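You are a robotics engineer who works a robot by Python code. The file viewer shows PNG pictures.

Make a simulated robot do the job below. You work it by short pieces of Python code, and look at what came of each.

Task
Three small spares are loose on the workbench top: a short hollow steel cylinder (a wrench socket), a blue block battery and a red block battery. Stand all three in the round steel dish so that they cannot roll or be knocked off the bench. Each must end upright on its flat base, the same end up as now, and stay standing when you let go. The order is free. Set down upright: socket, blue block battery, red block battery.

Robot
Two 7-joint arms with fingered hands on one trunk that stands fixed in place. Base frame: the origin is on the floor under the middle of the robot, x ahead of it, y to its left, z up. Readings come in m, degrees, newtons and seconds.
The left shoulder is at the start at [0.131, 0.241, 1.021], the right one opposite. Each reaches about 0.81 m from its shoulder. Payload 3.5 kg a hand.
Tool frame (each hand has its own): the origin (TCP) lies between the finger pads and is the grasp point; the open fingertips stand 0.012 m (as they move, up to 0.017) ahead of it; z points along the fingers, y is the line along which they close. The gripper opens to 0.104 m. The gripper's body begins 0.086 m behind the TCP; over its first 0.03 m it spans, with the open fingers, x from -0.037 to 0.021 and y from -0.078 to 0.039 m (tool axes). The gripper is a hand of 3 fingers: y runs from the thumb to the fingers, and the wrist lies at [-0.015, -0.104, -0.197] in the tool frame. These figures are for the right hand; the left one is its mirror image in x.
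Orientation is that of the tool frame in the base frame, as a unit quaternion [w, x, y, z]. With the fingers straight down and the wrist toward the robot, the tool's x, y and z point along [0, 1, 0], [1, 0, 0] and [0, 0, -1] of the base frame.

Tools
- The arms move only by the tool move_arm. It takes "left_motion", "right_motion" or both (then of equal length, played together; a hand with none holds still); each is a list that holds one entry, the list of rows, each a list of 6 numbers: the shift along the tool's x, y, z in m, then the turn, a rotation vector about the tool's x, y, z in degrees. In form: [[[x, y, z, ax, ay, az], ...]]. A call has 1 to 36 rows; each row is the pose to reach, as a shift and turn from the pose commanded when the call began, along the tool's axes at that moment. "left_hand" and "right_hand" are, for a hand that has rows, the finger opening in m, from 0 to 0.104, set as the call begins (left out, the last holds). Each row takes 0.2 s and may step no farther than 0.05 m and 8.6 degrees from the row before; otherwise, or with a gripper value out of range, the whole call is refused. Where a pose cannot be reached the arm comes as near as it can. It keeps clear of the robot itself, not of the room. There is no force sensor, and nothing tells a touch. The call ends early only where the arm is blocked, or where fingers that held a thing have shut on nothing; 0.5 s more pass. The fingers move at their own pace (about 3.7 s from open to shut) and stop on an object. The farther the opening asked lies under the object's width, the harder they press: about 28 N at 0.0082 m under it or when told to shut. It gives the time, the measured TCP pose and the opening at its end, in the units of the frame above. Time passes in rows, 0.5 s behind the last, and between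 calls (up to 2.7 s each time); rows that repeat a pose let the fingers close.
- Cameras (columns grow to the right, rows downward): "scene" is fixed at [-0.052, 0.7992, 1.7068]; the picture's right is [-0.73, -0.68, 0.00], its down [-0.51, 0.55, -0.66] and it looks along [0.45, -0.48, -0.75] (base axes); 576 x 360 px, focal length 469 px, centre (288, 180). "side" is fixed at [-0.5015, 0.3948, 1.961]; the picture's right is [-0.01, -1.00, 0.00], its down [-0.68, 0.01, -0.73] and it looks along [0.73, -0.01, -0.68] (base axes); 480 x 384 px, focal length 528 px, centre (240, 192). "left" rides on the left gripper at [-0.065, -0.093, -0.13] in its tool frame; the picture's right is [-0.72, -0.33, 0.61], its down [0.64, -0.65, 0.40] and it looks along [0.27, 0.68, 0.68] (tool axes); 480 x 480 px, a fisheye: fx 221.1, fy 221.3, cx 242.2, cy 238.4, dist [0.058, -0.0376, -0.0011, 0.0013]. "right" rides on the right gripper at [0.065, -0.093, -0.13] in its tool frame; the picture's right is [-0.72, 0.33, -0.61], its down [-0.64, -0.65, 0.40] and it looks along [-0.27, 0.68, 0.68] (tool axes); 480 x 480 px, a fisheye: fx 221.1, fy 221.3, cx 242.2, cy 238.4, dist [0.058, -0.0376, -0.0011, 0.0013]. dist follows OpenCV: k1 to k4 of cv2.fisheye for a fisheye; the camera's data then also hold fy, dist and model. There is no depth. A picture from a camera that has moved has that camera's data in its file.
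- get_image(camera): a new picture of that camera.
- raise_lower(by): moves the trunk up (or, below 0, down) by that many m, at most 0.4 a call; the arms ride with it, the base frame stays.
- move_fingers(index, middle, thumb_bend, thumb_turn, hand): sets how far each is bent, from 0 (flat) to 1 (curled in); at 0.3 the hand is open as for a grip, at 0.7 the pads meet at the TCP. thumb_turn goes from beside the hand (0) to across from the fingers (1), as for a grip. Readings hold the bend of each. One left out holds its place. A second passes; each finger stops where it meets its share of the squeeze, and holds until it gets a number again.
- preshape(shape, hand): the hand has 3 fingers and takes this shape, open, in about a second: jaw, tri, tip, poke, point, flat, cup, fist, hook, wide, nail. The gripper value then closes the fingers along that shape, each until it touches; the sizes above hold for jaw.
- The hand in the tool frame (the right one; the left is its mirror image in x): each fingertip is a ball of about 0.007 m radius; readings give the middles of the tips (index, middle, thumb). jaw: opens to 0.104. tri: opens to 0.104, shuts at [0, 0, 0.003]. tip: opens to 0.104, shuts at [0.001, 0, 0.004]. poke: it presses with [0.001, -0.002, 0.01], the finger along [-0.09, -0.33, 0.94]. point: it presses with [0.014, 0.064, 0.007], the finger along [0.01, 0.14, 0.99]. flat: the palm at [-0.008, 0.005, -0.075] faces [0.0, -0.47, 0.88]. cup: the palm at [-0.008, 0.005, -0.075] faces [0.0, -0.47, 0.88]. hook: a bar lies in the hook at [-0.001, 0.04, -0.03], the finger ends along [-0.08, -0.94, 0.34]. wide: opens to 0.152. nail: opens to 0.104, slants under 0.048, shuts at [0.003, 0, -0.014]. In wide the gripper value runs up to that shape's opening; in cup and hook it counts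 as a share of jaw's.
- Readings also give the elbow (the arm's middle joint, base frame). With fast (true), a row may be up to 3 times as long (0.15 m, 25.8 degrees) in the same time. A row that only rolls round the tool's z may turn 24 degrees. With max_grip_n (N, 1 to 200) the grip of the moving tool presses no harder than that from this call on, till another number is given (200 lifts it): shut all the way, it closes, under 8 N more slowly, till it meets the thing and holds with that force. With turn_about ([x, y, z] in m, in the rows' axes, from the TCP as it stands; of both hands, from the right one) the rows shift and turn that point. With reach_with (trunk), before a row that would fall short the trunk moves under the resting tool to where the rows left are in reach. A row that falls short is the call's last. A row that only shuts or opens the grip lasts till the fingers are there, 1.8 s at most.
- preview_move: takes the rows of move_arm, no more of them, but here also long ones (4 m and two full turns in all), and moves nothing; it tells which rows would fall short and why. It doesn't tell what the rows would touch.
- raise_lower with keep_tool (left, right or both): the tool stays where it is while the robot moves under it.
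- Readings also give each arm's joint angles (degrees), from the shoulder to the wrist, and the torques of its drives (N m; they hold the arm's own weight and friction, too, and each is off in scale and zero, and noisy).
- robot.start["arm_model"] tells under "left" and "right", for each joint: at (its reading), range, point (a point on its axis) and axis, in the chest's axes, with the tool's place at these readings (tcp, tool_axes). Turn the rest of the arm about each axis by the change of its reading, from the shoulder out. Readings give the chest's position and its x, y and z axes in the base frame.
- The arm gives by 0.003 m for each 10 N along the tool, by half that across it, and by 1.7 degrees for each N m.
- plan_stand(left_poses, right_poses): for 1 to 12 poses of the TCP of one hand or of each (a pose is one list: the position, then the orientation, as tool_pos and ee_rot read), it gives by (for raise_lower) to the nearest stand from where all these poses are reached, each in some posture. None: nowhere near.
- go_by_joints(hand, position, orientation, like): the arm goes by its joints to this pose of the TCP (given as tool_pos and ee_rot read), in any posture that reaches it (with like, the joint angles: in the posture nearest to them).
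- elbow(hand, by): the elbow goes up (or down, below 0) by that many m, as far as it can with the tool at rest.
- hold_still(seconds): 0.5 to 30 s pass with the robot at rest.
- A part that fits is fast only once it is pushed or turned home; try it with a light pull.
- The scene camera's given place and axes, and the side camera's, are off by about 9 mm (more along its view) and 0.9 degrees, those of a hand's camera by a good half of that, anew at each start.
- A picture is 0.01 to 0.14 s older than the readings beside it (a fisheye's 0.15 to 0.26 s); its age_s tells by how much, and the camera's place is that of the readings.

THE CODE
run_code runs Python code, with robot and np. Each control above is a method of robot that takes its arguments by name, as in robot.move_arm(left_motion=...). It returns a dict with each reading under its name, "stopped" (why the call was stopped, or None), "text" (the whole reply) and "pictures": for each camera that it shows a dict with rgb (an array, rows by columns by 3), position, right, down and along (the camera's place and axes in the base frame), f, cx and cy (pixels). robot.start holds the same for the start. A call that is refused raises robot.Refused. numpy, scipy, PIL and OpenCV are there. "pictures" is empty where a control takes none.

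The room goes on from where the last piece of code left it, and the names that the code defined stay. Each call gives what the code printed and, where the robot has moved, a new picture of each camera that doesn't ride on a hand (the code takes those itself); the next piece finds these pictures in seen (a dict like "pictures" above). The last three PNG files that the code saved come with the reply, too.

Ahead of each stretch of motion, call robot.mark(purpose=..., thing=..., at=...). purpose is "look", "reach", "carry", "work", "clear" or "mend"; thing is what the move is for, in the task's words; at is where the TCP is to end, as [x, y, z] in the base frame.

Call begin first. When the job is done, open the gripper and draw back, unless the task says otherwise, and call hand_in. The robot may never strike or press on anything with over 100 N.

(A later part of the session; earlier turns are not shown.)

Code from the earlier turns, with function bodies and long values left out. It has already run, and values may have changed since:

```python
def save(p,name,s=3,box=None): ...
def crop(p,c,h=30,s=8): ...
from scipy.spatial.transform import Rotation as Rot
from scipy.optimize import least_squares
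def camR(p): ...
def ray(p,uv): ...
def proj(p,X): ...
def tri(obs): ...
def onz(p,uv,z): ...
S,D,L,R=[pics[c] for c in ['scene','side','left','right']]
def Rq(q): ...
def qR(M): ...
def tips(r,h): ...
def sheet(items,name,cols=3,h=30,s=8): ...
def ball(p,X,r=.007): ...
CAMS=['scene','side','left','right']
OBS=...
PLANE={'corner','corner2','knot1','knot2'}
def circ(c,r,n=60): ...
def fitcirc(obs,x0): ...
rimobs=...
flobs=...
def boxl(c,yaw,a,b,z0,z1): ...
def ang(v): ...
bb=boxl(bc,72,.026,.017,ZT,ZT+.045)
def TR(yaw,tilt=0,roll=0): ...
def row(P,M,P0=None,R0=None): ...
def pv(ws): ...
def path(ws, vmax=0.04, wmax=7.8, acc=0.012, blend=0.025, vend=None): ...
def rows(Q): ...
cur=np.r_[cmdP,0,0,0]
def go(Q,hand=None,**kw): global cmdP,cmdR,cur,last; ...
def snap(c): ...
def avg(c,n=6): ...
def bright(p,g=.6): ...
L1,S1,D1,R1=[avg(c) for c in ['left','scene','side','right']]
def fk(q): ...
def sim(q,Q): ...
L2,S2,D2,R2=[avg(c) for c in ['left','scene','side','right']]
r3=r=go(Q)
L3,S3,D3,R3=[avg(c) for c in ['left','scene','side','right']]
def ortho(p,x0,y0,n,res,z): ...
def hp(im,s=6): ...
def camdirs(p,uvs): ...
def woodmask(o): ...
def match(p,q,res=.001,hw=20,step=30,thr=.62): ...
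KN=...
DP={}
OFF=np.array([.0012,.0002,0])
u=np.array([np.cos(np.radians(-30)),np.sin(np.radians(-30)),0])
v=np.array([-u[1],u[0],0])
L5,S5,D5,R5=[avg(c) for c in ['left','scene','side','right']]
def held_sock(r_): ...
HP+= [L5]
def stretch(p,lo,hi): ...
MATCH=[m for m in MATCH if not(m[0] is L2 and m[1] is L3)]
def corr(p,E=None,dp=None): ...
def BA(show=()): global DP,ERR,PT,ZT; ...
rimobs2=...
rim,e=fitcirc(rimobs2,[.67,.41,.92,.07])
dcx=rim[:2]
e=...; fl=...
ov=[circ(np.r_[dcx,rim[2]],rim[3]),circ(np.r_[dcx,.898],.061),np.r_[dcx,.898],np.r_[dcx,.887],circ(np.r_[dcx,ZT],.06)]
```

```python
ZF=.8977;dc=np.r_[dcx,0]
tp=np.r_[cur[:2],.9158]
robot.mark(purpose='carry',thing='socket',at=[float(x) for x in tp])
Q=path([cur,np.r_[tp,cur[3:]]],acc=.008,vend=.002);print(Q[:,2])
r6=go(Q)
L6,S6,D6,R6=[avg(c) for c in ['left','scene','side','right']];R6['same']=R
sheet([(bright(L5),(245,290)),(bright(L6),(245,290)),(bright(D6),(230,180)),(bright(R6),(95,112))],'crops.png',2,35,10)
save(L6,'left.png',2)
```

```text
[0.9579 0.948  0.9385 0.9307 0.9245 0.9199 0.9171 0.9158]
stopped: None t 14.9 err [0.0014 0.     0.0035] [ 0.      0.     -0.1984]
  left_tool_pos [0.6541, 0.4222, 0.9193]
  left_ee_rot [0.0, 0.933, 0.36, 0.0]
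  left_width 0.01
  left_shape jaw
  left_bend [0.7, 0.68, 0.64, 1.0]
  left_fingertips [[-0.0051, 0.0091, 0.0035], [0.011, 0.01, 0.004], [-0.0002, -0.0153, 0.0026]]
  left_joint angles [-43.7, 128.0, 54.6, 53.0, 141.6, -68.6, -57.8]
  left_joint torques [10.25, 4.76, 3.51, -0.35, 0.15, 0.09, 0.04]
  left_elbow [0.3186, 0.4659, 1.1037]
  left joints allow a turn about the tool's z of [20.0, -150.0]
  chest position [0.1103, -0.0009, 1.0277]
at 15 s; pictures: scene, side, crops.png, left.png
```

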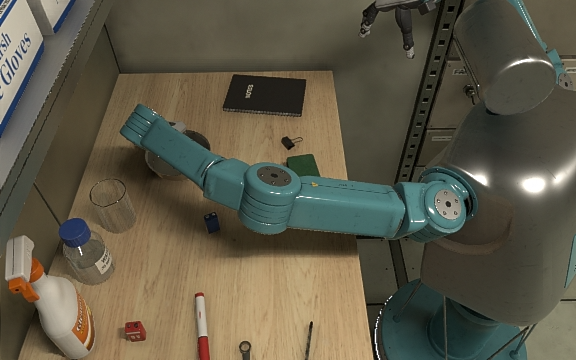

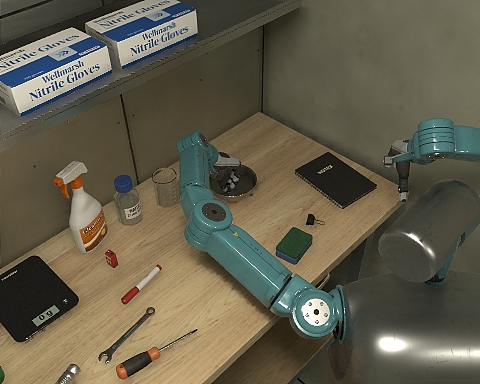

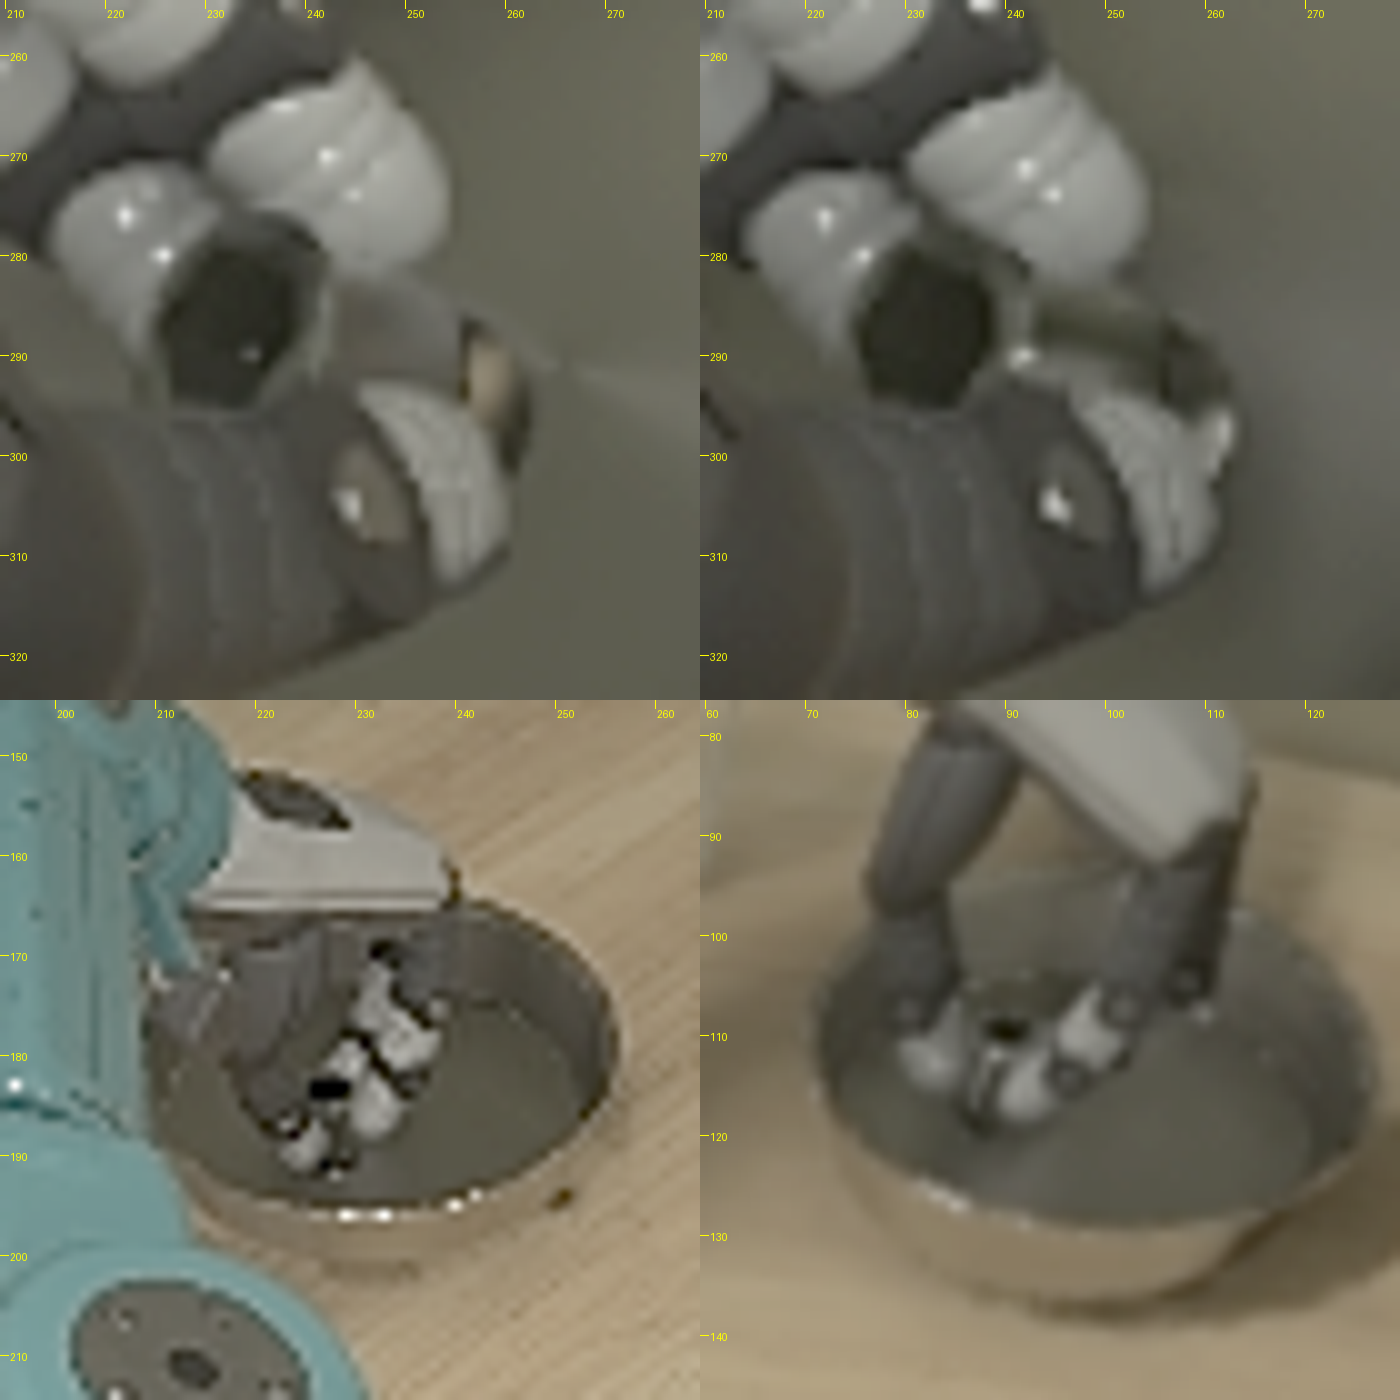

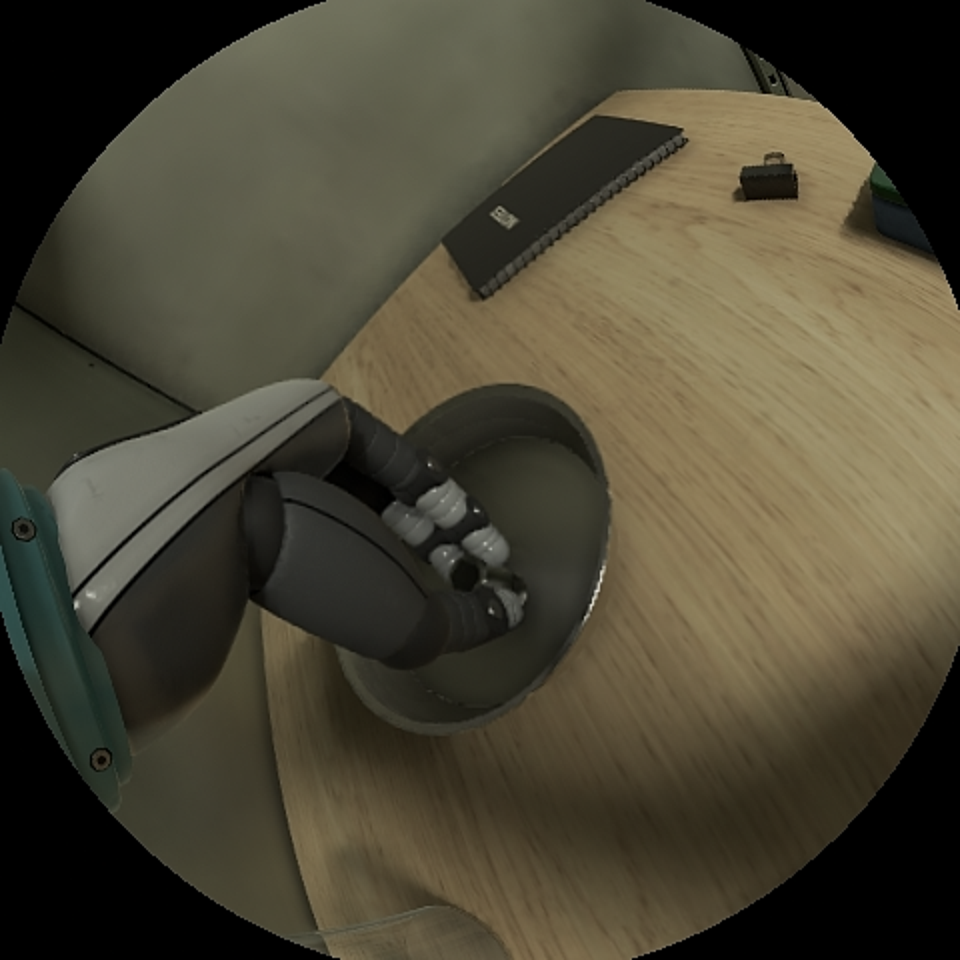

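```python
bc=(PT['bt1']+PT['bt2'])/2; rc=(PT['rt1']+PT['rt2'])/2
tb=np.r_[bc[:2],.916]-TR(-18)@[.002,0,0]
c0=cur+[0,0,.002,0,0,0]
Q=path([c0,np.r_[cur[:2],.985,-48,0,0],np.r_[tb[:2]+[.03,-.01],.985,-21,0,0],np.r_[tb[:2]-OFF[:2],.962,-18,0,0]],blend=.016)
Qs=np.r_[Q,[np.r_[tb,-18,0,0]]]
sm=sim(r6['left_joint angles'],Qs);print(np.c_[Qs[:,:4],sm].round(3))
t=robot.preview_move(left_motion=[rows(Qs)])['text'];print(t)
assert 'every row' in t and sm[:,-1].min()>.99
robot.mark(purpose='clear',thing='socket',at=[float(cur[0]),float(cur[1]),.975])
r=go(np.array([c0]*4),.036)
assert r['left_width']>.028
robot.mark(purpose='reach',thing='blue block battery',at=[float(x) for x in tb])
r7=go(Q,.042)
L7,S7,D7,R7=[avg(c) for c in ['left','scene','side','right']];R7['same']=R
bb=boxl(bc,72,.025,.016,ZT,ZT+.043)
sheet([(bright(corr(p)),proj(corr(p),bc-[0,0,.02]),bb) for p in (L7,S7,D7)]+[(bright(S7),(178,155)),(bright(D7),(230,180)),(bright(R7),(95,112))],'crops.png',3,30,8)
save(L7,'left.png',3)
```

```text
[[  0.653   0.422   0.924 -48.    -42.776 127.863  54.491  53.553 141.305 -69.106 -57.308   0.318   0.464   1.106]
 [  0.653   0.422   0.942 -48.    -41.437 128.909  54.698  51.631 141.41  -71.428 -56.861   0.32    0.461   1.112]
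 [  0.652   0.423   0.97  -47.796 -39.31  130.67   54.985  48.309 141.564 -75.179 -56.093   0.322   0.454   1.123]
 [  0.624   0.432   0.985 -42.779 -30.614 123.866  51.648  60.44  136.295 -72.133 -46.739   0.285   0.479   1.131]
 [  0.588   0.444   0.985 -36.227 -20.549 114.935  47.303  74.401 127.747 -69.356 -34.977   0.239   0.505   1.124]
 [  0.552   0.456   0.985 -29.676 -10.529 106.215  44.266  85.308 117.709 -70.984 -23.289   0.2     0.525   1.103]
 [  0.516   0.467   0.985 -23.342  -1.799  97.036  44.049  94.087 107.327 -77.059 -12.815   0.171   0.538   1.068]
 [  0.491   0.475   0.975 -19.865   2.172  89.36   45.984  99.935 100.403 -82.93   -7.845   0.156   0.543   1.033]
 [  0.477   0.48    0.966 -18.485   3.232  84.697  47.742 103.083  96.944 -86.225  -6.366   0.149   0.543   1.01 ]
 [  0.472   0.481   0.962 -18.      3.437  82.997  48.522 104.193  95.766 -87.429  -5.967   0.147   0.543   1.002]
 [  0.474   0.481   0.916 -18.      1.009  77.324  46.431 107.521  91.246 -84.157  -7.309   0.138   0.54    0.972]]
every row is in reach
left fingertips at the last pose, as now bent (base frame): [[0.481, 0.474, 0.913], [0.487, 0.49, 0.912], [0.46, 0.487, 0.913]]
Traceback (most recent call last):
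  File "code22", line 9, in <module>
    assert 'every row' in t and sm[:,-1].min()>.99
           ^^^^^^^^^^^^^^^^^^^^^^^^^^^^^^^^^^^^^^^
AssertionError
at 15 s; pictures: scene, side
```

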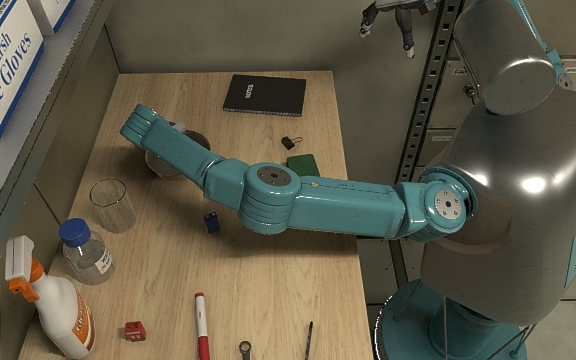

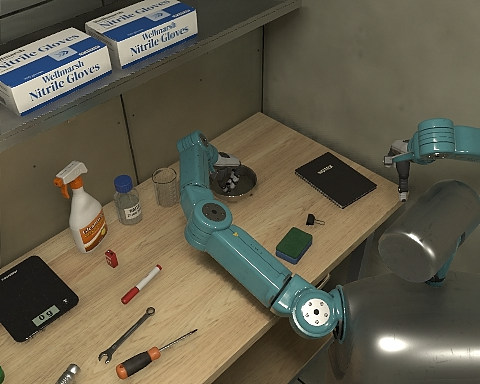

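```python
for ti,ro in [(0,0),(0,10),(0,15),(0,-10),(0,-15),(-8,0),(8,0)]:
    Q=path([c0,np.r_[cur[:2],.985,-48,0,0],np.r_[tb[:2]+[.03,-.01],.985,-21,ti,ro],np.r_[tb[:2]-OFF[:2],.962,-18,ti,ro]],blend=.016)
    Qs=np.r_[Q,[np.r_[tb,-18,ti,ro]]]
    print(ti,ro,sim(r6['left_joint angles'],Qs)[-2:].round(3))
```

```text
0 0 [[  3.437  82.997  48.522 104.193  95.766 -87.429  -5.967   0.147   0.543   1.002]
 [  1.009  77.324  46.431 107.521  91.246 -84.157  -7.309   0.138   0.54    0.972]]
0 10 [[  5.819  81.375  47.754 112.019  86.786 -88.456  -4.815   0.146   0.542   0.994]
 [  3.073  75.239  45.729 115.417  81.473 -85.537  -5.978   0.137   0.538   0.962]]
0 15 [[  6.632  80.633  47.267 115.869  82.315 -88.986  -4.41    0.146   0.542   0.99 ]
 [  3.683  74.322  45.206 119.254  76.616 -86.162  -5.532   0.136   0.537   0.957]]
0 -10 [[ -0.002  84.82   49.086  96.282 105.047 -86.568  -7.605   0.148   0.543   1.011]
 [ -2.261  79.771  46.753  99.417 101.454 -82.769  -9.347   0.139   0.541   0.984]]
0 -15 [[ -2.16   85.812  49.328  92.322 109.882 -86.257  -8.61    0.15    0.543   1.015]
 [ -4.409  81.143  46.816  95.315 106.849 -82.154 -10.672   0.14    0.542   0.991]]
-8 0 [[  5.228  91.012  41.109  99.91   99.285 -88.602  -5.383   0.159   0.542   1.041]
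 [  3.162  85.447  39.116 103.599  94.348 -85.505  -5.702   0.152   0.543   1.01 ]]
8 0 [[ -0.036  76.197  55.441 107.992  94.25  -84.016  -7.602   0.132   0.539   0.97 ]
 [ -2.481  70.585  52.788 110.846  90.33  -80.298  -9.878   0.121   0.533   0.942]]
at 15 s; pictures: none, as the robot has not moved
```

```python
Q=path([c0,np.r_[cur[:2],.985,-48,0,0],np.r_[tb[:2]+[.03,-.01],.985,-21,0,0],np.r_[tb[:2]-OFF[:2],.962,-18,0,0]],blend=.016)
robot.mark(purpose='clear',thing='socket',at=[float(cur[0]),float(cur[1]),float(c0[2])])
r=go(np.array([c0]*3),.038)
assert r['left_width']>.028
robot.mark(purpose='reach',thing='blue block battery',at=[float(x) for x in tb])
r7=go(Q)
L7,S7,D7,R7=[avg(c) for c in ['left','scene','side','right']];R7['same']=R
bb=boxl(bc,72,.025,.016,ZT,ZT+.043)
sheet([(bright(corr(p)),proj(corr(p),bc-[0,0,.02]),bb) for p in (L7,S7,D7)]+[(bright(S7),(178,155)),(bright(D7),(230,180)),(bright(R7),(95,112))],'crops.png',3,30,8)
save(L7,'left.png',3)
```

```text
stopped: None t 16.0 err [ 0.0004  0.0009 -0.0007] [ 0.148  -0.0659 -0.1984]
  left_tool_pos [0.6531, 0.4231, 0.9171]
  left_ee_rot [-0.001, 0.933, 0.36, -0.001]
  left_width 0.0312
  left_shape jaw
  left_bend [0.57, 0.57, 0.56, 1.0]
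  left_fingertips [[-0.0059, 0.0236, 0.0045], [0.0104, 0.0235, 0.0045], [-0.0006, -0.0271, 0.0034]]
  left_joint angles [-43.6, 127.9, 54.5, 53.2, 141.5, -68.6, -57.6]
  left_joint torques [12.71, 5.58, 5.3, -1.67, 0.57, 0.19, 0.08]
  left_elbow [0.3186, 0.4659, 1.1037]
  left joints allow a turn about the tool's z of [20.0, -140.0]
  chest position [0.1108, -0.0007, 1.0275]
stopped: None t 18.5 err [0.0004 0.0011 0.002 ] [-0.3202  0.0507 -0.1811]
  left_tool_pos [0.4728, 0.4823, 0.964]
  left_ee_rot [0.002, 0.808, 0.589, 0.002]
  left_width 0.0373
  left_shape jaw
  left_bend [0.56, 0.55, 0.56, 1.0]
  left_fingertips [[-0.006, 0.0263, 0.0037], [0.0113, 0.0256, 0.0041], [-0.0006, -0.0271, 0.0034]]
  left_joint angles [5.9, 82.9, 46.4, 104.0, 95.4, -87.5, -6.0]
  left_joint torques [5.0, 12.34, 5.6, 0.31, 0.28, 0.45, 0.01]
  left_elbow [0.147, 0.5413, 0.9986]
  left joints allow a turn about the tool's z of [130.0, -200.0]
  chest position [0.1108, -0.0006, 1.0275]
at 19 s; pictures: scene, side, crops.png, left.png
```

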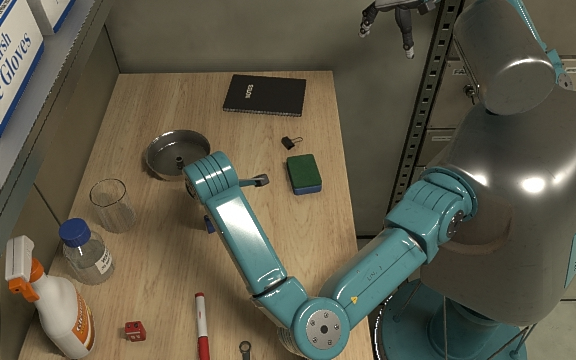

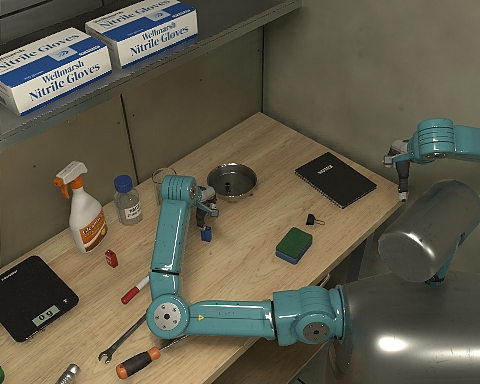

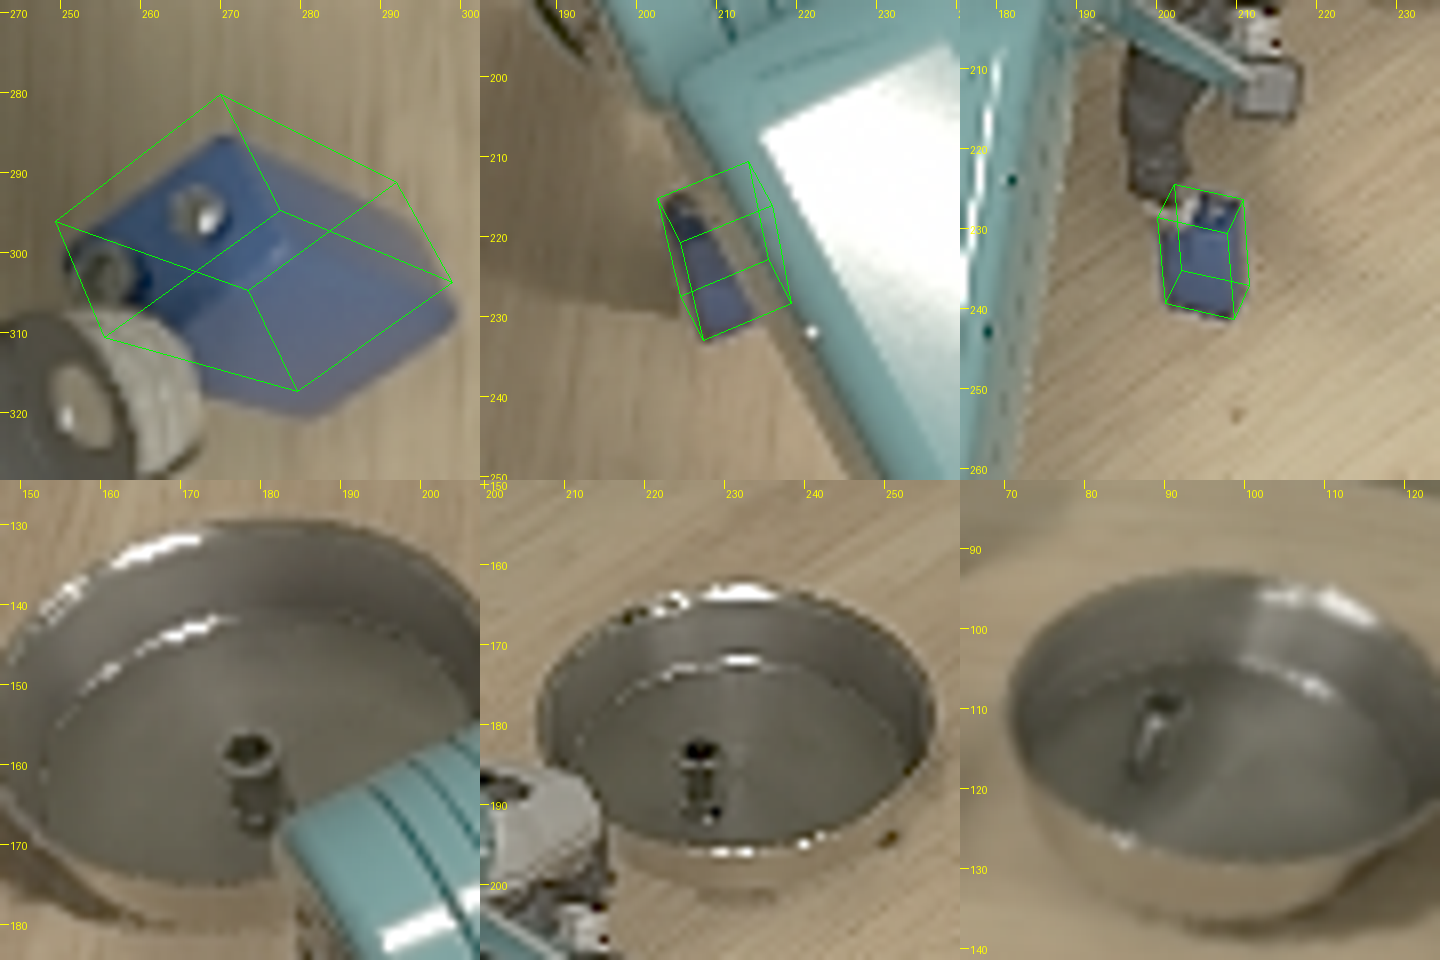

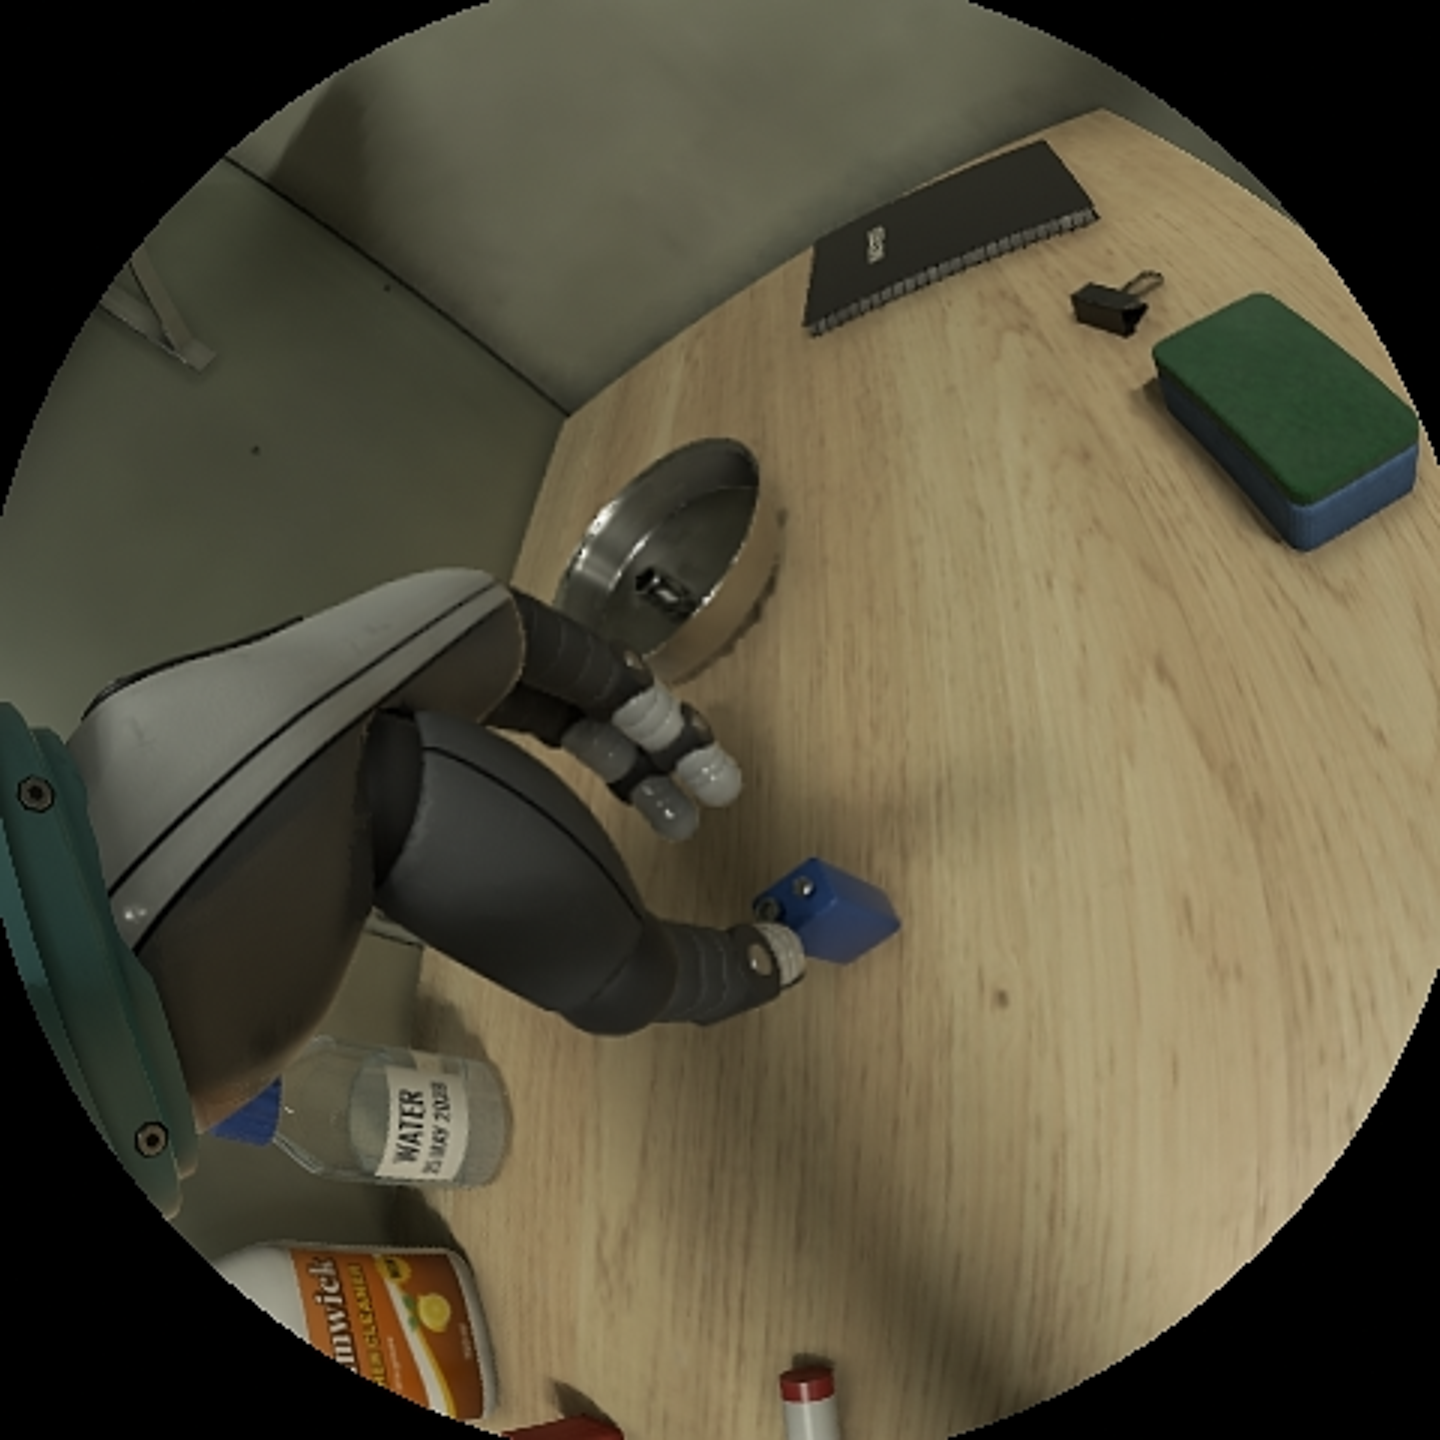

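```python
HP+=[L7]
for p,q in [(L,L7),(R3,L7),(S3,L7),(L5,L7),(D7,L7)]:match(p,q,thr=.6,step=40)
OBS['bt1'].append((L7,(267,295)));OBS['bt2'].append((L7,(254.7,302.5)));OBS['knot1']+=[(L7,(333.2,332)),(D7,(210,253.2))]
OBS['sock3']=[(S7,(178.7,158.2)),(D7,(227,183.4)),(L7,(215.5,192.8))]
BA(['bt1','bt2','rt1','rt2','knot1','sock3','dishc'])
bc=(PT['bt1']+PT['bt2'])/2; rc=(PT['rt1']+PT['rt2'])/2;print(bc,ang(PT['bt2']-PT['bt1']))
A,B=onz(corr(L7),(281.5,321),ZT),onz(corr(L7),(300,308),ZT);print(A,B,ang(A-B))
bb=boxl(bc,72,.025,.016,ZT,ZT+.043)
sheet([(bright(corr(p)),proj(corr(p),bc-[0,0,.02]),bb) for p in (L7,S3,D,L)],'crops.png',2,30,10)
```

```text
left left 6 [-0.0047  0.0036] [0.0008 0.0011]
right left 4 [-0.0045  0.0042] [0.0008 0.0008]
scene left 2 [-0.0038  0.0033] [0.0012 0.0016]
left left 2 [-0.005   0.0039] [0.     0.0002]
cost 86.95405027213654 357 ZT 0.8849039917532115 0.0012042689606642485
[[ 0.001  -0.0003 -0.0002 -0.0007 -0.0011 -0.002 ]
 [ 0.      0.      0.      0.     -0.     -0.    ]
 [-0.0008  0.0005 -0.0008 -0.0019 -0.001  -0.0009]
 [ 0.0001 -0.0004  0.0005 -0.0011 -0.0004 -0.0012]
 [-0.0015  0.0019 -0.0005  0.003   0.001   0.0041]
 [ 0.0013 -0.0012  0.0009  0.0017  0.0006 -0.0012]]
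scene [-0.0007 -0.005   0.0185] [-0.0014 -0.5355 -0.4355]
side [ 0.0083 -0.0008 -0.0024] [ 0.1379 -0.5821  0.4695]
left [ 0.0053 -0.002   0.0044] [ 0.2261 -0.254  -0.0958]
right [ 0.0048  0.     -0.0023] [-0.2495 -0.0901 -0.2884]
knot1 [0.4195 0.4713 0.8849] [0.0009 0.0007 0.0013] [[0.1, -0.1], [0.1, -0.1], [-0.2, 0.1], [0.3, 0.2]]
bt1 [0.4711 0.4779 0.9312] [0.0013 0.0008 0.0018] [[-0.1, 0.4], [0.4, -0.6], [-0.8, 0.5], [0.2, -0.2]]
bt2 [0.4755 0.4903 0.9325] [0.0012 0.0008 0.0016] [[0.1, 0.1], [0.2, -0.0], [-0.4, -0.1], [0.1, 0.0]]
rt1 [0.3931 0.732  0.9308] [0.0014 0.0012 0.0016] [[0.0, -0.0], [-0.1, 0.1], [-0.0, -0.0]]
rt2 [0.3849 0.7226 0.9313] [0.0013 0.0012 0.0016] [[-0.1, -0.2], [-0.0, 0.3], [-0.0, 0.0]]
dishc [0.672  0.4149 0.8986] [0.0019 0.001  0.0021] [[-0.3, -0.2], [-0.0, -0.3], [-0.1, 0.1], [-2.1, 0.8], [-0.4, 0.6]]
sock3 [0.6533 0.4266 0.9246] [0.0022 0.001  0.0018] [[-0.1, 0.2], [0.4, 0.2], [-0.2, -0.1]]
[0.4733 0.4841 0.9319] 70.25422149234221
[0.4683 0.4975 0.8849] [0.4612 0.4748 0.8849] 72.60717344103877
at 19 s; pictures: crops.png
```

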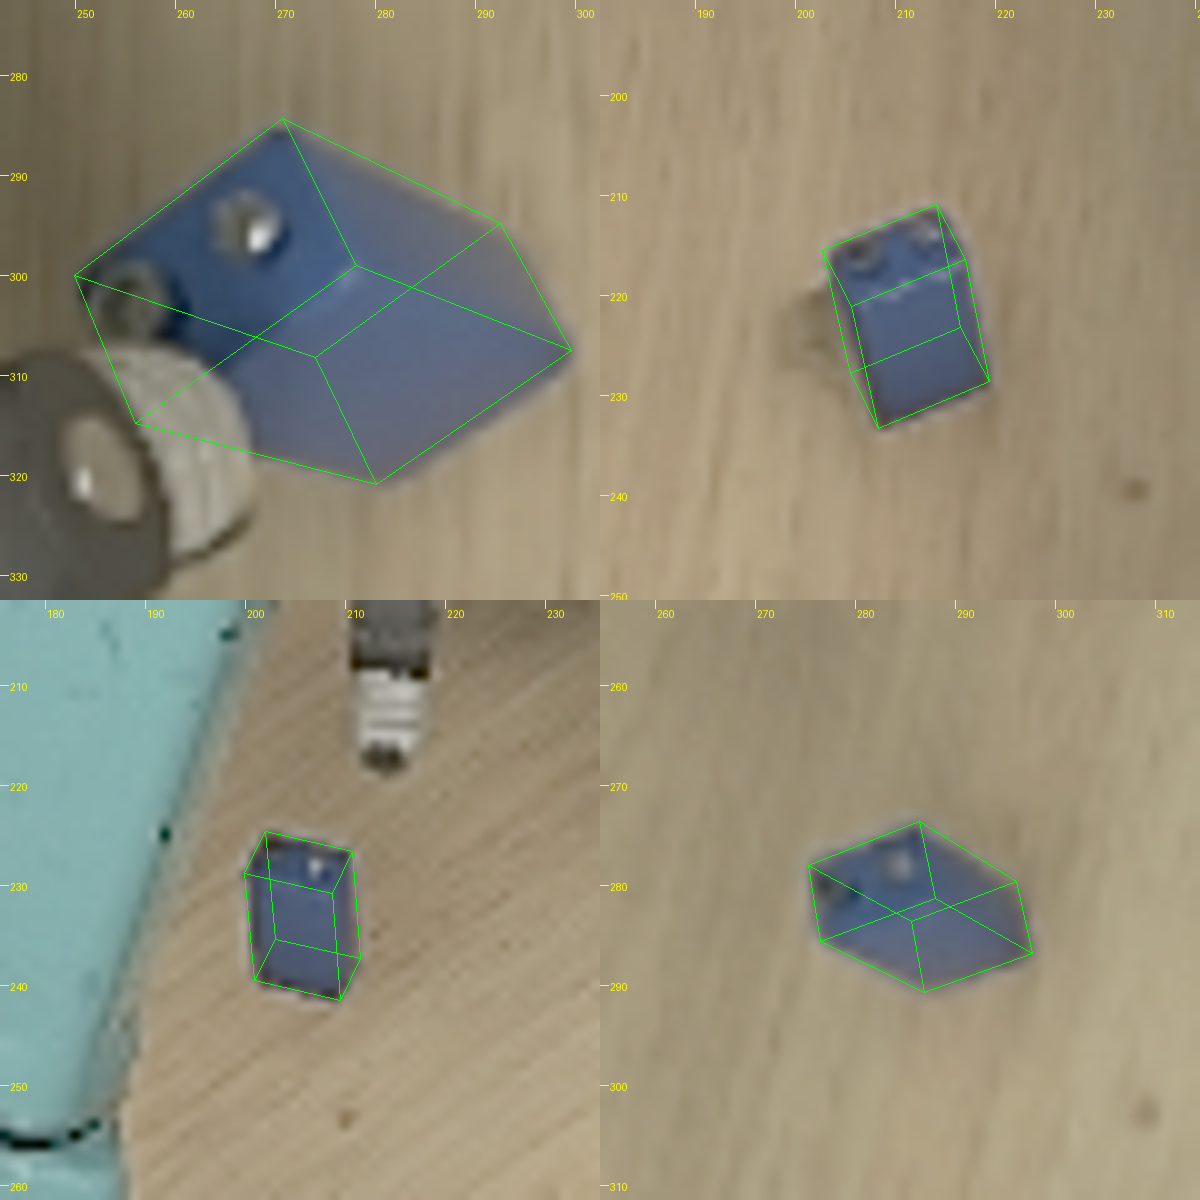

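```python
print('handle',onz(corr(D3),(154,353),.9),onz(corr(D3),(122,371),.9))
OFF=np.array([.0008,.0006,0])
tb=np.array([.473,.484,.9192])-TR(-18)@[.0022,0,0]
robot.mark(purpose='reach',thing='blue block battery',at=[float(x) for x in tb])
r=robot.elbow(hand='left',by=.07);print(r['text'])
assert r['left_elbow'][2]>1.04
Q=path([cur,np.r_[tb-OFF,-18,0,0]],acc=.008)
r8=go(Q)
L8=avg('left',3)
sheet([(bright(corr(L8)),(245,290),boxl([.473,.484],72,.025,.016,ZT,ZT+.043))],'crops.png',1,45,8)
```

```text
handle [0.118  0.5864 0.9   ] [0.0757 0.6514 0.9   ]
time_s: 20.3
left_tool_pos: [0.4726, 0.4817, 0.9619]
left_ee_rot: [-0.001, 0.808, 0.589, -0.001]
left_width: 0.0373
left_shape: jaw
left_bend: [0.56, 0.55, 0.56, 1.0]
left_fingertips: [[-0.006, 0.0263, 0.0037], [0.0113, 0.0256, 0.0041], [-0.0006, -0.0271, 0.0034]]
left_joint angles: [-51.2, 85.2, 98.1, 103.8, 100.2, -81.5, -6.8]
left_joint torques: [5.13, 4.34, 6.17, 0.26, 0.24, 0.57, 0.02]
left_elbow: [0.1318, 0.5438, 1.0289]
left hand out of reach, approached as far as the arm can: row 1
right_tool_pos: [0.4095, 0.0262, 1.1507]
right_ee_rot: [0.0, 0.707, 0.708, 0.0]
right_width: 0.1036
right_shape: jaw
right_bend: [0.3, 0.3, 0.3, 0.97]
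right_fingertips: [[0.0061, 0.0579, 0.003], [-0.0107, 0.0587, 0.0041], [-0.0004, -0.0598, 0.0016]]
right_joint angles: [149.8, 4.9, -65.1, 91.5, -84.3, 115.1, -91.1]
right_joint torques: [9.19, 3.7, 4.17, -2.9, -0.59, -0.13, 0.03]
right_elbow: [0.3503, -0.2416, 1.2298]
trunk travel left (down, up): [-0.122, 0.632]
chest position: [0.1127, -0.0003, 1.0269]
chest axes: [[0.9497, 0.0, -0.3132], [0.0, 1.0, 0.0001], [0.3132, -0.0001, 0.9497]]
Traceback (most recent call last):
  File "code26", line 7, in <module>
    assert r['left_elbow'][2]>1.04
           ^^^^^^^^^^^^^^^^^^^^^^^
AssertionError
at 20 s; pictures: scene, side
```

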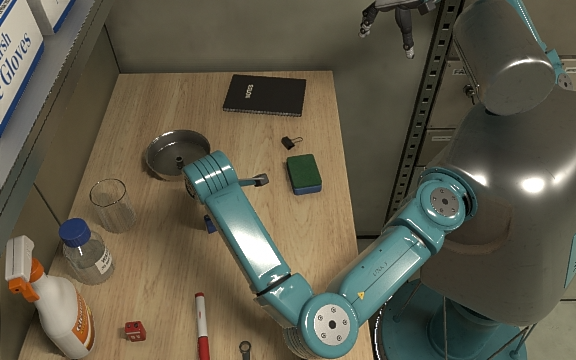

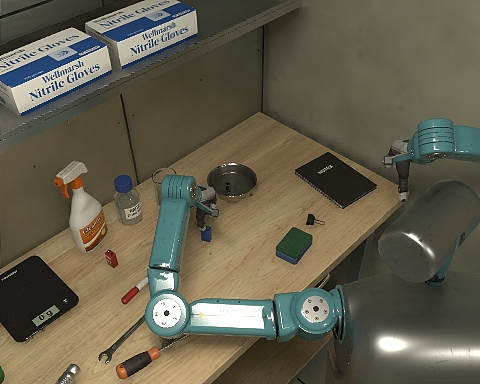

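```python
re_=r
dc=np.r_[PT['dishc'][:2],0];so_=PT['sock3'];print('socket in u,v',(so_-dc)@u,(so_-dc)@v)
pb=dc+.006*u+.033*v;print(pb)
Qd=path([cur,np.r_[tb-OFF,-18,0,0]],acc=.008)
tpb=pb-TR(-30)@[.0022,0,0]
Qc=path([Qd[-1],np.r_[Qd[-1][:2],.995,-18,0,0],np.r_[tpb[:2]-[.04,-.008],.995,-28,0,0],np.r_[tpb[:2]-OFF[:2],.978,-30,0,0]],blend=.016)
Qs=np.r_[Qd,Qc,[np.r_[tpb[:2],.932,-30,0,0]]]
sm=sim(re_['left_joint angles'],Qs);print(np.c_[Qs[:,:4],sm].round(3))
print(robot.preview_move(left_motion=[rows(Qs)])['text'])
print(robot.preview_move(left_motion=[rows(Qd)])['text'],Qd[-1,:3]+np.array(re_['left_fingertips'])@TR(-18).T)
```

```text
socket in u,v -0.02200274164709802 0.0008140338774604881
[0.6937 0.4405 0.    ]
[[  0.472   0.481   0.958 -18.    -51.569  84.513  97.591 104.558 100.187 -80.556  -6.961   0.13    0.544   1.025]
 [  0.472   0.481   0.948 -18.    -52.342  83.599  96.525 105.469  99.953 -78.76   -7.272   0.126   0.544   1.023]
 [  0.472   0.481   0.933 -18.    -53.455  82.363  94.91  106.677  99.551 -76.116  -7.745   0.12    0.543   1.021]
 [  0.472   0.481   0.923 -18.    -54.204  81.591  93.769 107.42   99.239 -74.296  -8.077   0.117   0.543   1.019]
 [  0.472   0.481   0.919 -18.    -54.492  81.307  93.318 107.691  99.111 -73.587  -8.207   0.115   0.543   1.018]
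 [  0.472   0.481   0.926 -18.    -54.01   81.758  94.071 107.258  99.326 -74.771  -7.993   0.117   0.543   1.019]
 [  0.472   0.481   0.943 -18.    -52.71   83.089  96.03  105.962  99.846 -77.919  -7.431   0.124   0.544   1.022]
 [  0.472   0.481   0.971 -18.021 -50.547  85.689  99.018 103.361 100.484 -82.961  -6.584   0.136   0.544   1.028]
 [  0.494   0.477   0.995 -19.262 -49.434  91.878 100.28   97.235 100.567 -85.536  -7.213   0.166   0.541   1.041]
 [  0.532   0.47    0.995 -21.332 -50.797  98.464  99.13   90.206 100.51  -83.445  -9.979   0.198   0.535   1.052]
 [  0.569   0.463   0.995 -23.403 -52.111 105.377  98.319  81.915 100.813 -81.834 -13.682   0.232   0.524   1.062]
 [  0.607   0.455   0.995 -25.474 -53.304 112.847  97.86   71.942 101.432 -80.853 -18.494   0.267   0.508   1.071]
 [  0.643   0.448   0.994 -27.485 -54.38  120.99   97.724  59.935 102.271 -80.507 -24.6     0.303   0.485   1.079]
 [  0.67    0.443   0.987 -28.897 -55.675 127.434  97.768  49.738 103.049 -80.042 -30.117   0.329   0.463   1.083]
 [  0.686   0.439   0.981 -29.702 -56.577 131.724  97.911  42.579 103.582 -79.821 -34.065   0.345   0.447   1.084]
 [  0.692   0.438   0.978 -30.    -56.875 133.553  97.998  39.419 103.793 -79.833 -35.792   0.352   0.44    1.084]
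 [  0.693   0.439   0.932 -30.    -62.518 129.596  97.92   46.458 104.5   -74.113 -34.521   0.343   0.455   1.06 ]]
every row is in reach
left fingertips at the last pose, as now bent (base frame): [[0.713, 0.422, 0.928], [0.721, 0.437, 0.928], [0.67, 0.454, 0.929]]
every row is in reach
left fingertips at the last pose, as now bent (base frame): [[0.495, 0.469, 0.916], [0.5, 0.485, 0.916], [0.447, 0.491, 0.917]] [[0.4947 0.4675 0.9155]
 [0.4994 0.4841 0.9151]
 [0.4456 0.4891 0.9158]]
at 20 s; pictures: scene, side
```

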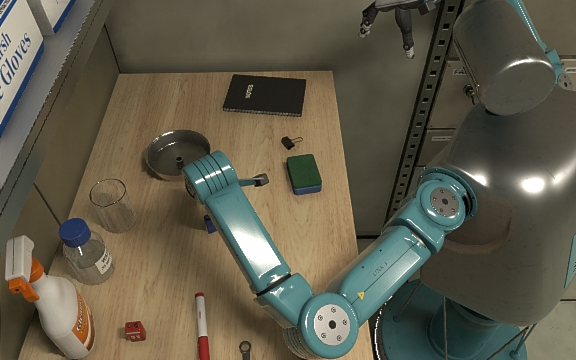

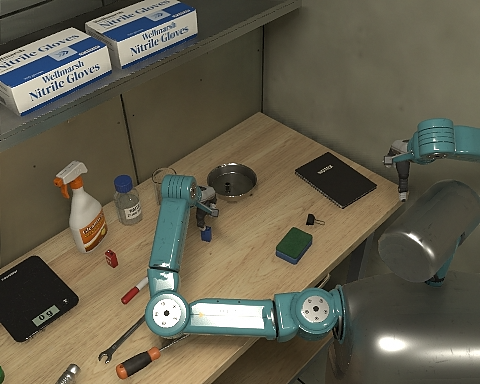

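```python
robot.mark(purpose='reach',thing='blue block battery',at=[float(x) for x in tb])
r=go(Qd)
L8a=avg('left',2)
assert np.linalg.norm(np.array(r['left_tool_pos'])-tb)<.004 and not r['stopped']
uv=proj(corr(L8a),[.473-.004,.484-.012,.915]).round().astype(int);px=L8a['rgb'][uv[1],uv[0]].astype(int);print(px);assert px[2]>px[0]+8
r8=go(np.array([cur]),0.0,max_grip_n=8)
L8,S8,D8=[avg(c) for c in ['left','scene','side']]
bb=boxl([.473,.484],72,.025,.016,ZT,ZT+.043)
sheet([(bright(corr(L8a)),(245,290),bb),(bright(corr(L8)),(245,290),bb),(bright(corr(S8)),(210,220),bb),(bright(corr(D8)),(206,230),bb)],'crops.png',2,42,8)
```

```text
stopped: None t 21.7 err [-0.0001 -0.      0.002 ] [ 0.1601 -0.0254 -0.1811]
  left_tool_pos [0.4714, 0.4813, 0.9212]
  left_ee_rot [-0.001, 0.808, 0.589, -0.001]
  left_width 0.0373
  left_shape jaw
  left_bend [0.56, 0.55, 0.56, 1.0]
  left_fingertips [[-0.006, 0.0263, 0.0037], [0.0113, 0.0256, 0.0041], [-0.0006, -0.0271, 0.0034]]
  left_joint angles [-52.4, 81.5, 92.9, 107.4, 99.1, -74.9, -8.0]
  left_joint torques [4.55, 4.28, 6.3, 0.12, 0.25, 0.47, 0.07]
  left_elbow [0.1178, 0.5459, 1.0131]
  left joints allow a turn about the tool's z of [150.0, -90.0]
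  chest position [0.115, 0.0012, 1.0217]
[44 50 61]
stopped: None t 23.6 err [ 0.0007  0.0005 -0.0004] [ 0.1601 -0.0254 -0.1811]
  left_tool_pos [0.4722, 0.4818, 0.9188]
  left_ee_rot [-0.001, 0.808, 0.589, -0.001]
  left_width 0.0112
  left_shape jaw
  left_bend [0.65, 0.66, 0.65, 1.0]
  left_fingertips [[-0.0057, 0.014, 0.0041], [0.0111, 0.0109, 0.0057], [-0.0015, -0.0143, 0.0022]]
  left_joint angles [-52.3, 81.5, 92.9, 107.4, 99.1, -75.0, -8.0]
  left_joint torques [4.31, 4.66, 5.9, 0.26, 0.23, 0.46, 0.05]
  left_elbow [0.1178, 0.5459, 1.0131]
  left joints allow a turn about the tool's z of [90.0, -90.0]
  chest position [0.1147, 0.0012, 1.0218]
at 24 s; pictures: scene, side, crops.png
```

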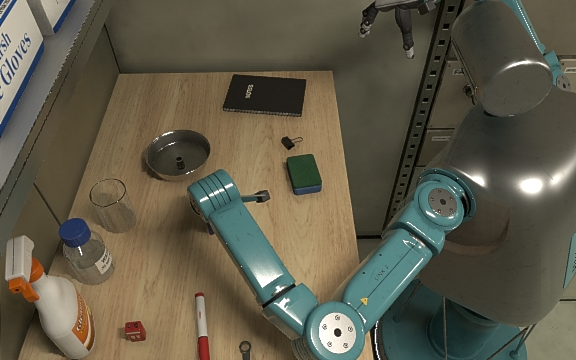

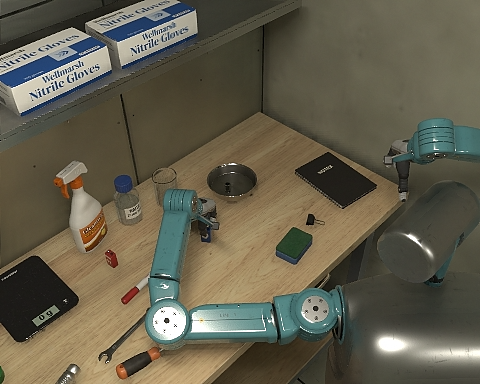

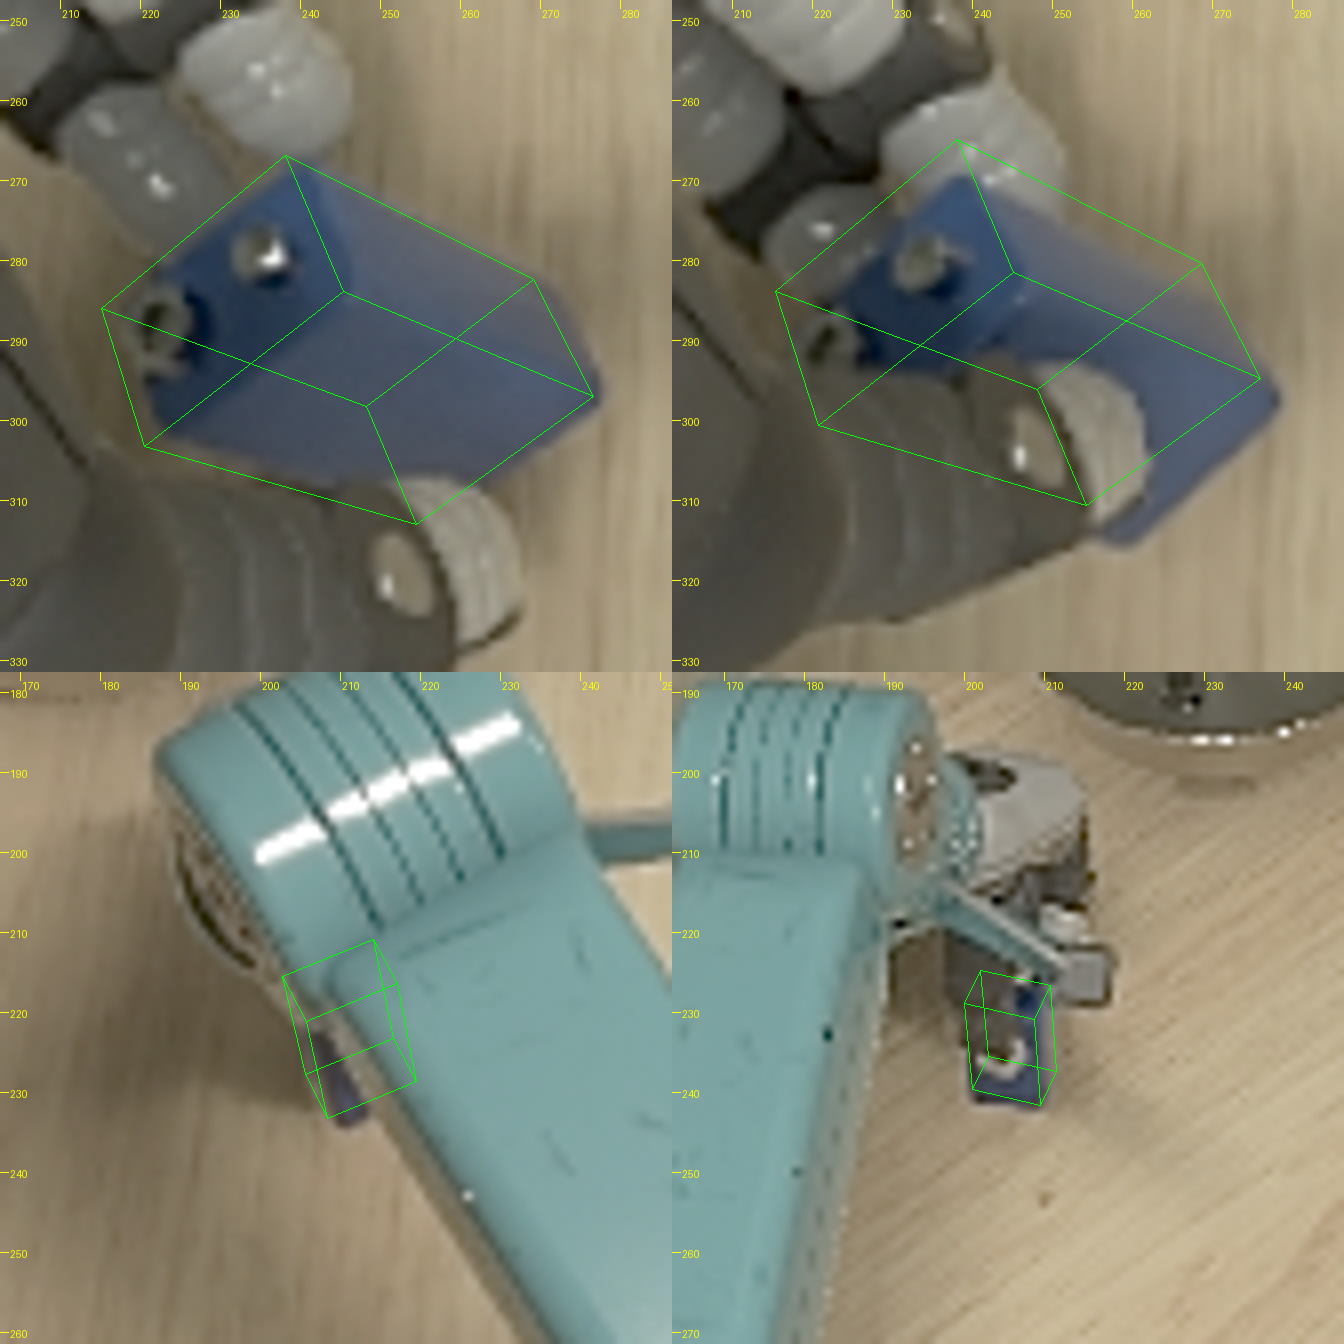

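```python
pb=dc+.006*u+.031*v;tpb=pb-TR(-30)@[.002,-.001,0]
Qc=path([cur,np.r_[cur[:2],.995,-18,0,0],np.r_[tpb[:2]-[.04,-.008],.995,-28,0,0],np.r_[tpb[:2]-OFF[:2],.978,-30,0,0]],blend=.016,acc=.01,vend=.008)
robot.mark(purpose='carry',thing='blue block battery',at=[float(tpb[0]),float(tpb[1]),.933])
r9=go(Qc)
L9,S9,D9,R9=[avg(c) for c in ['left','scene','side','right']]
gb=Rq(r8['left_ee_rot']).T@(np.array([.472,.4835,ZT])-r8['left_tool_pos']);print(gb)
b=np.array(r9['left_tool_pos'])+Rq(r9['left_ee_rot'])@gb
bb=boxl(b,68,.025,.016,b[2],b[2]+.043)
sheet([(bright(L8),(245,290)),(bright(L9),(245,290)),(bright(corr(D9)),(225,172),bb),(bright(corr(R9)),(98,98),bb)],'crops.png',2,42,8)
save(L9,'left.png',2)
```

```text
stopped: None t 26.4 err [0.002  0.002  0.0006] [ 0.313  -0.0839 -0.2572]
  left_tool_pos [0.6937, 0.4379, 0.9786]
  left_ee_rot [-0.002, 0.865, 0.502, -0.002]
  left_width 0.0111
  left_shape jaw
  left_bend [0.66, 0.66, 0.65, 1.0]
  left_fingertips [[-0.0066, 0.0133, 0.004], [0.0111, 0.0109, 0.0057], [-0.0015, -0.0143, 0.0022]]
  left_joint angles [-53.2, 134.3, 90.6, 38.1, 109.0, -78.8, -36.3]
  left_joint torques [13.46, 3.33, 4.16, 0.76, 0.4, 0.52, 0.1]
  left_elbow [0.353, 0.4366, 1.0897]
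  left joints allow a turn about the tool's z of [0.0, -100.0]
  chest position [0.1148, 0.0012, 1.0218]
[ 0.0016 -0.0006  0.0339]
at 26 s; pictures: scene, side, crops.png, left.png
```

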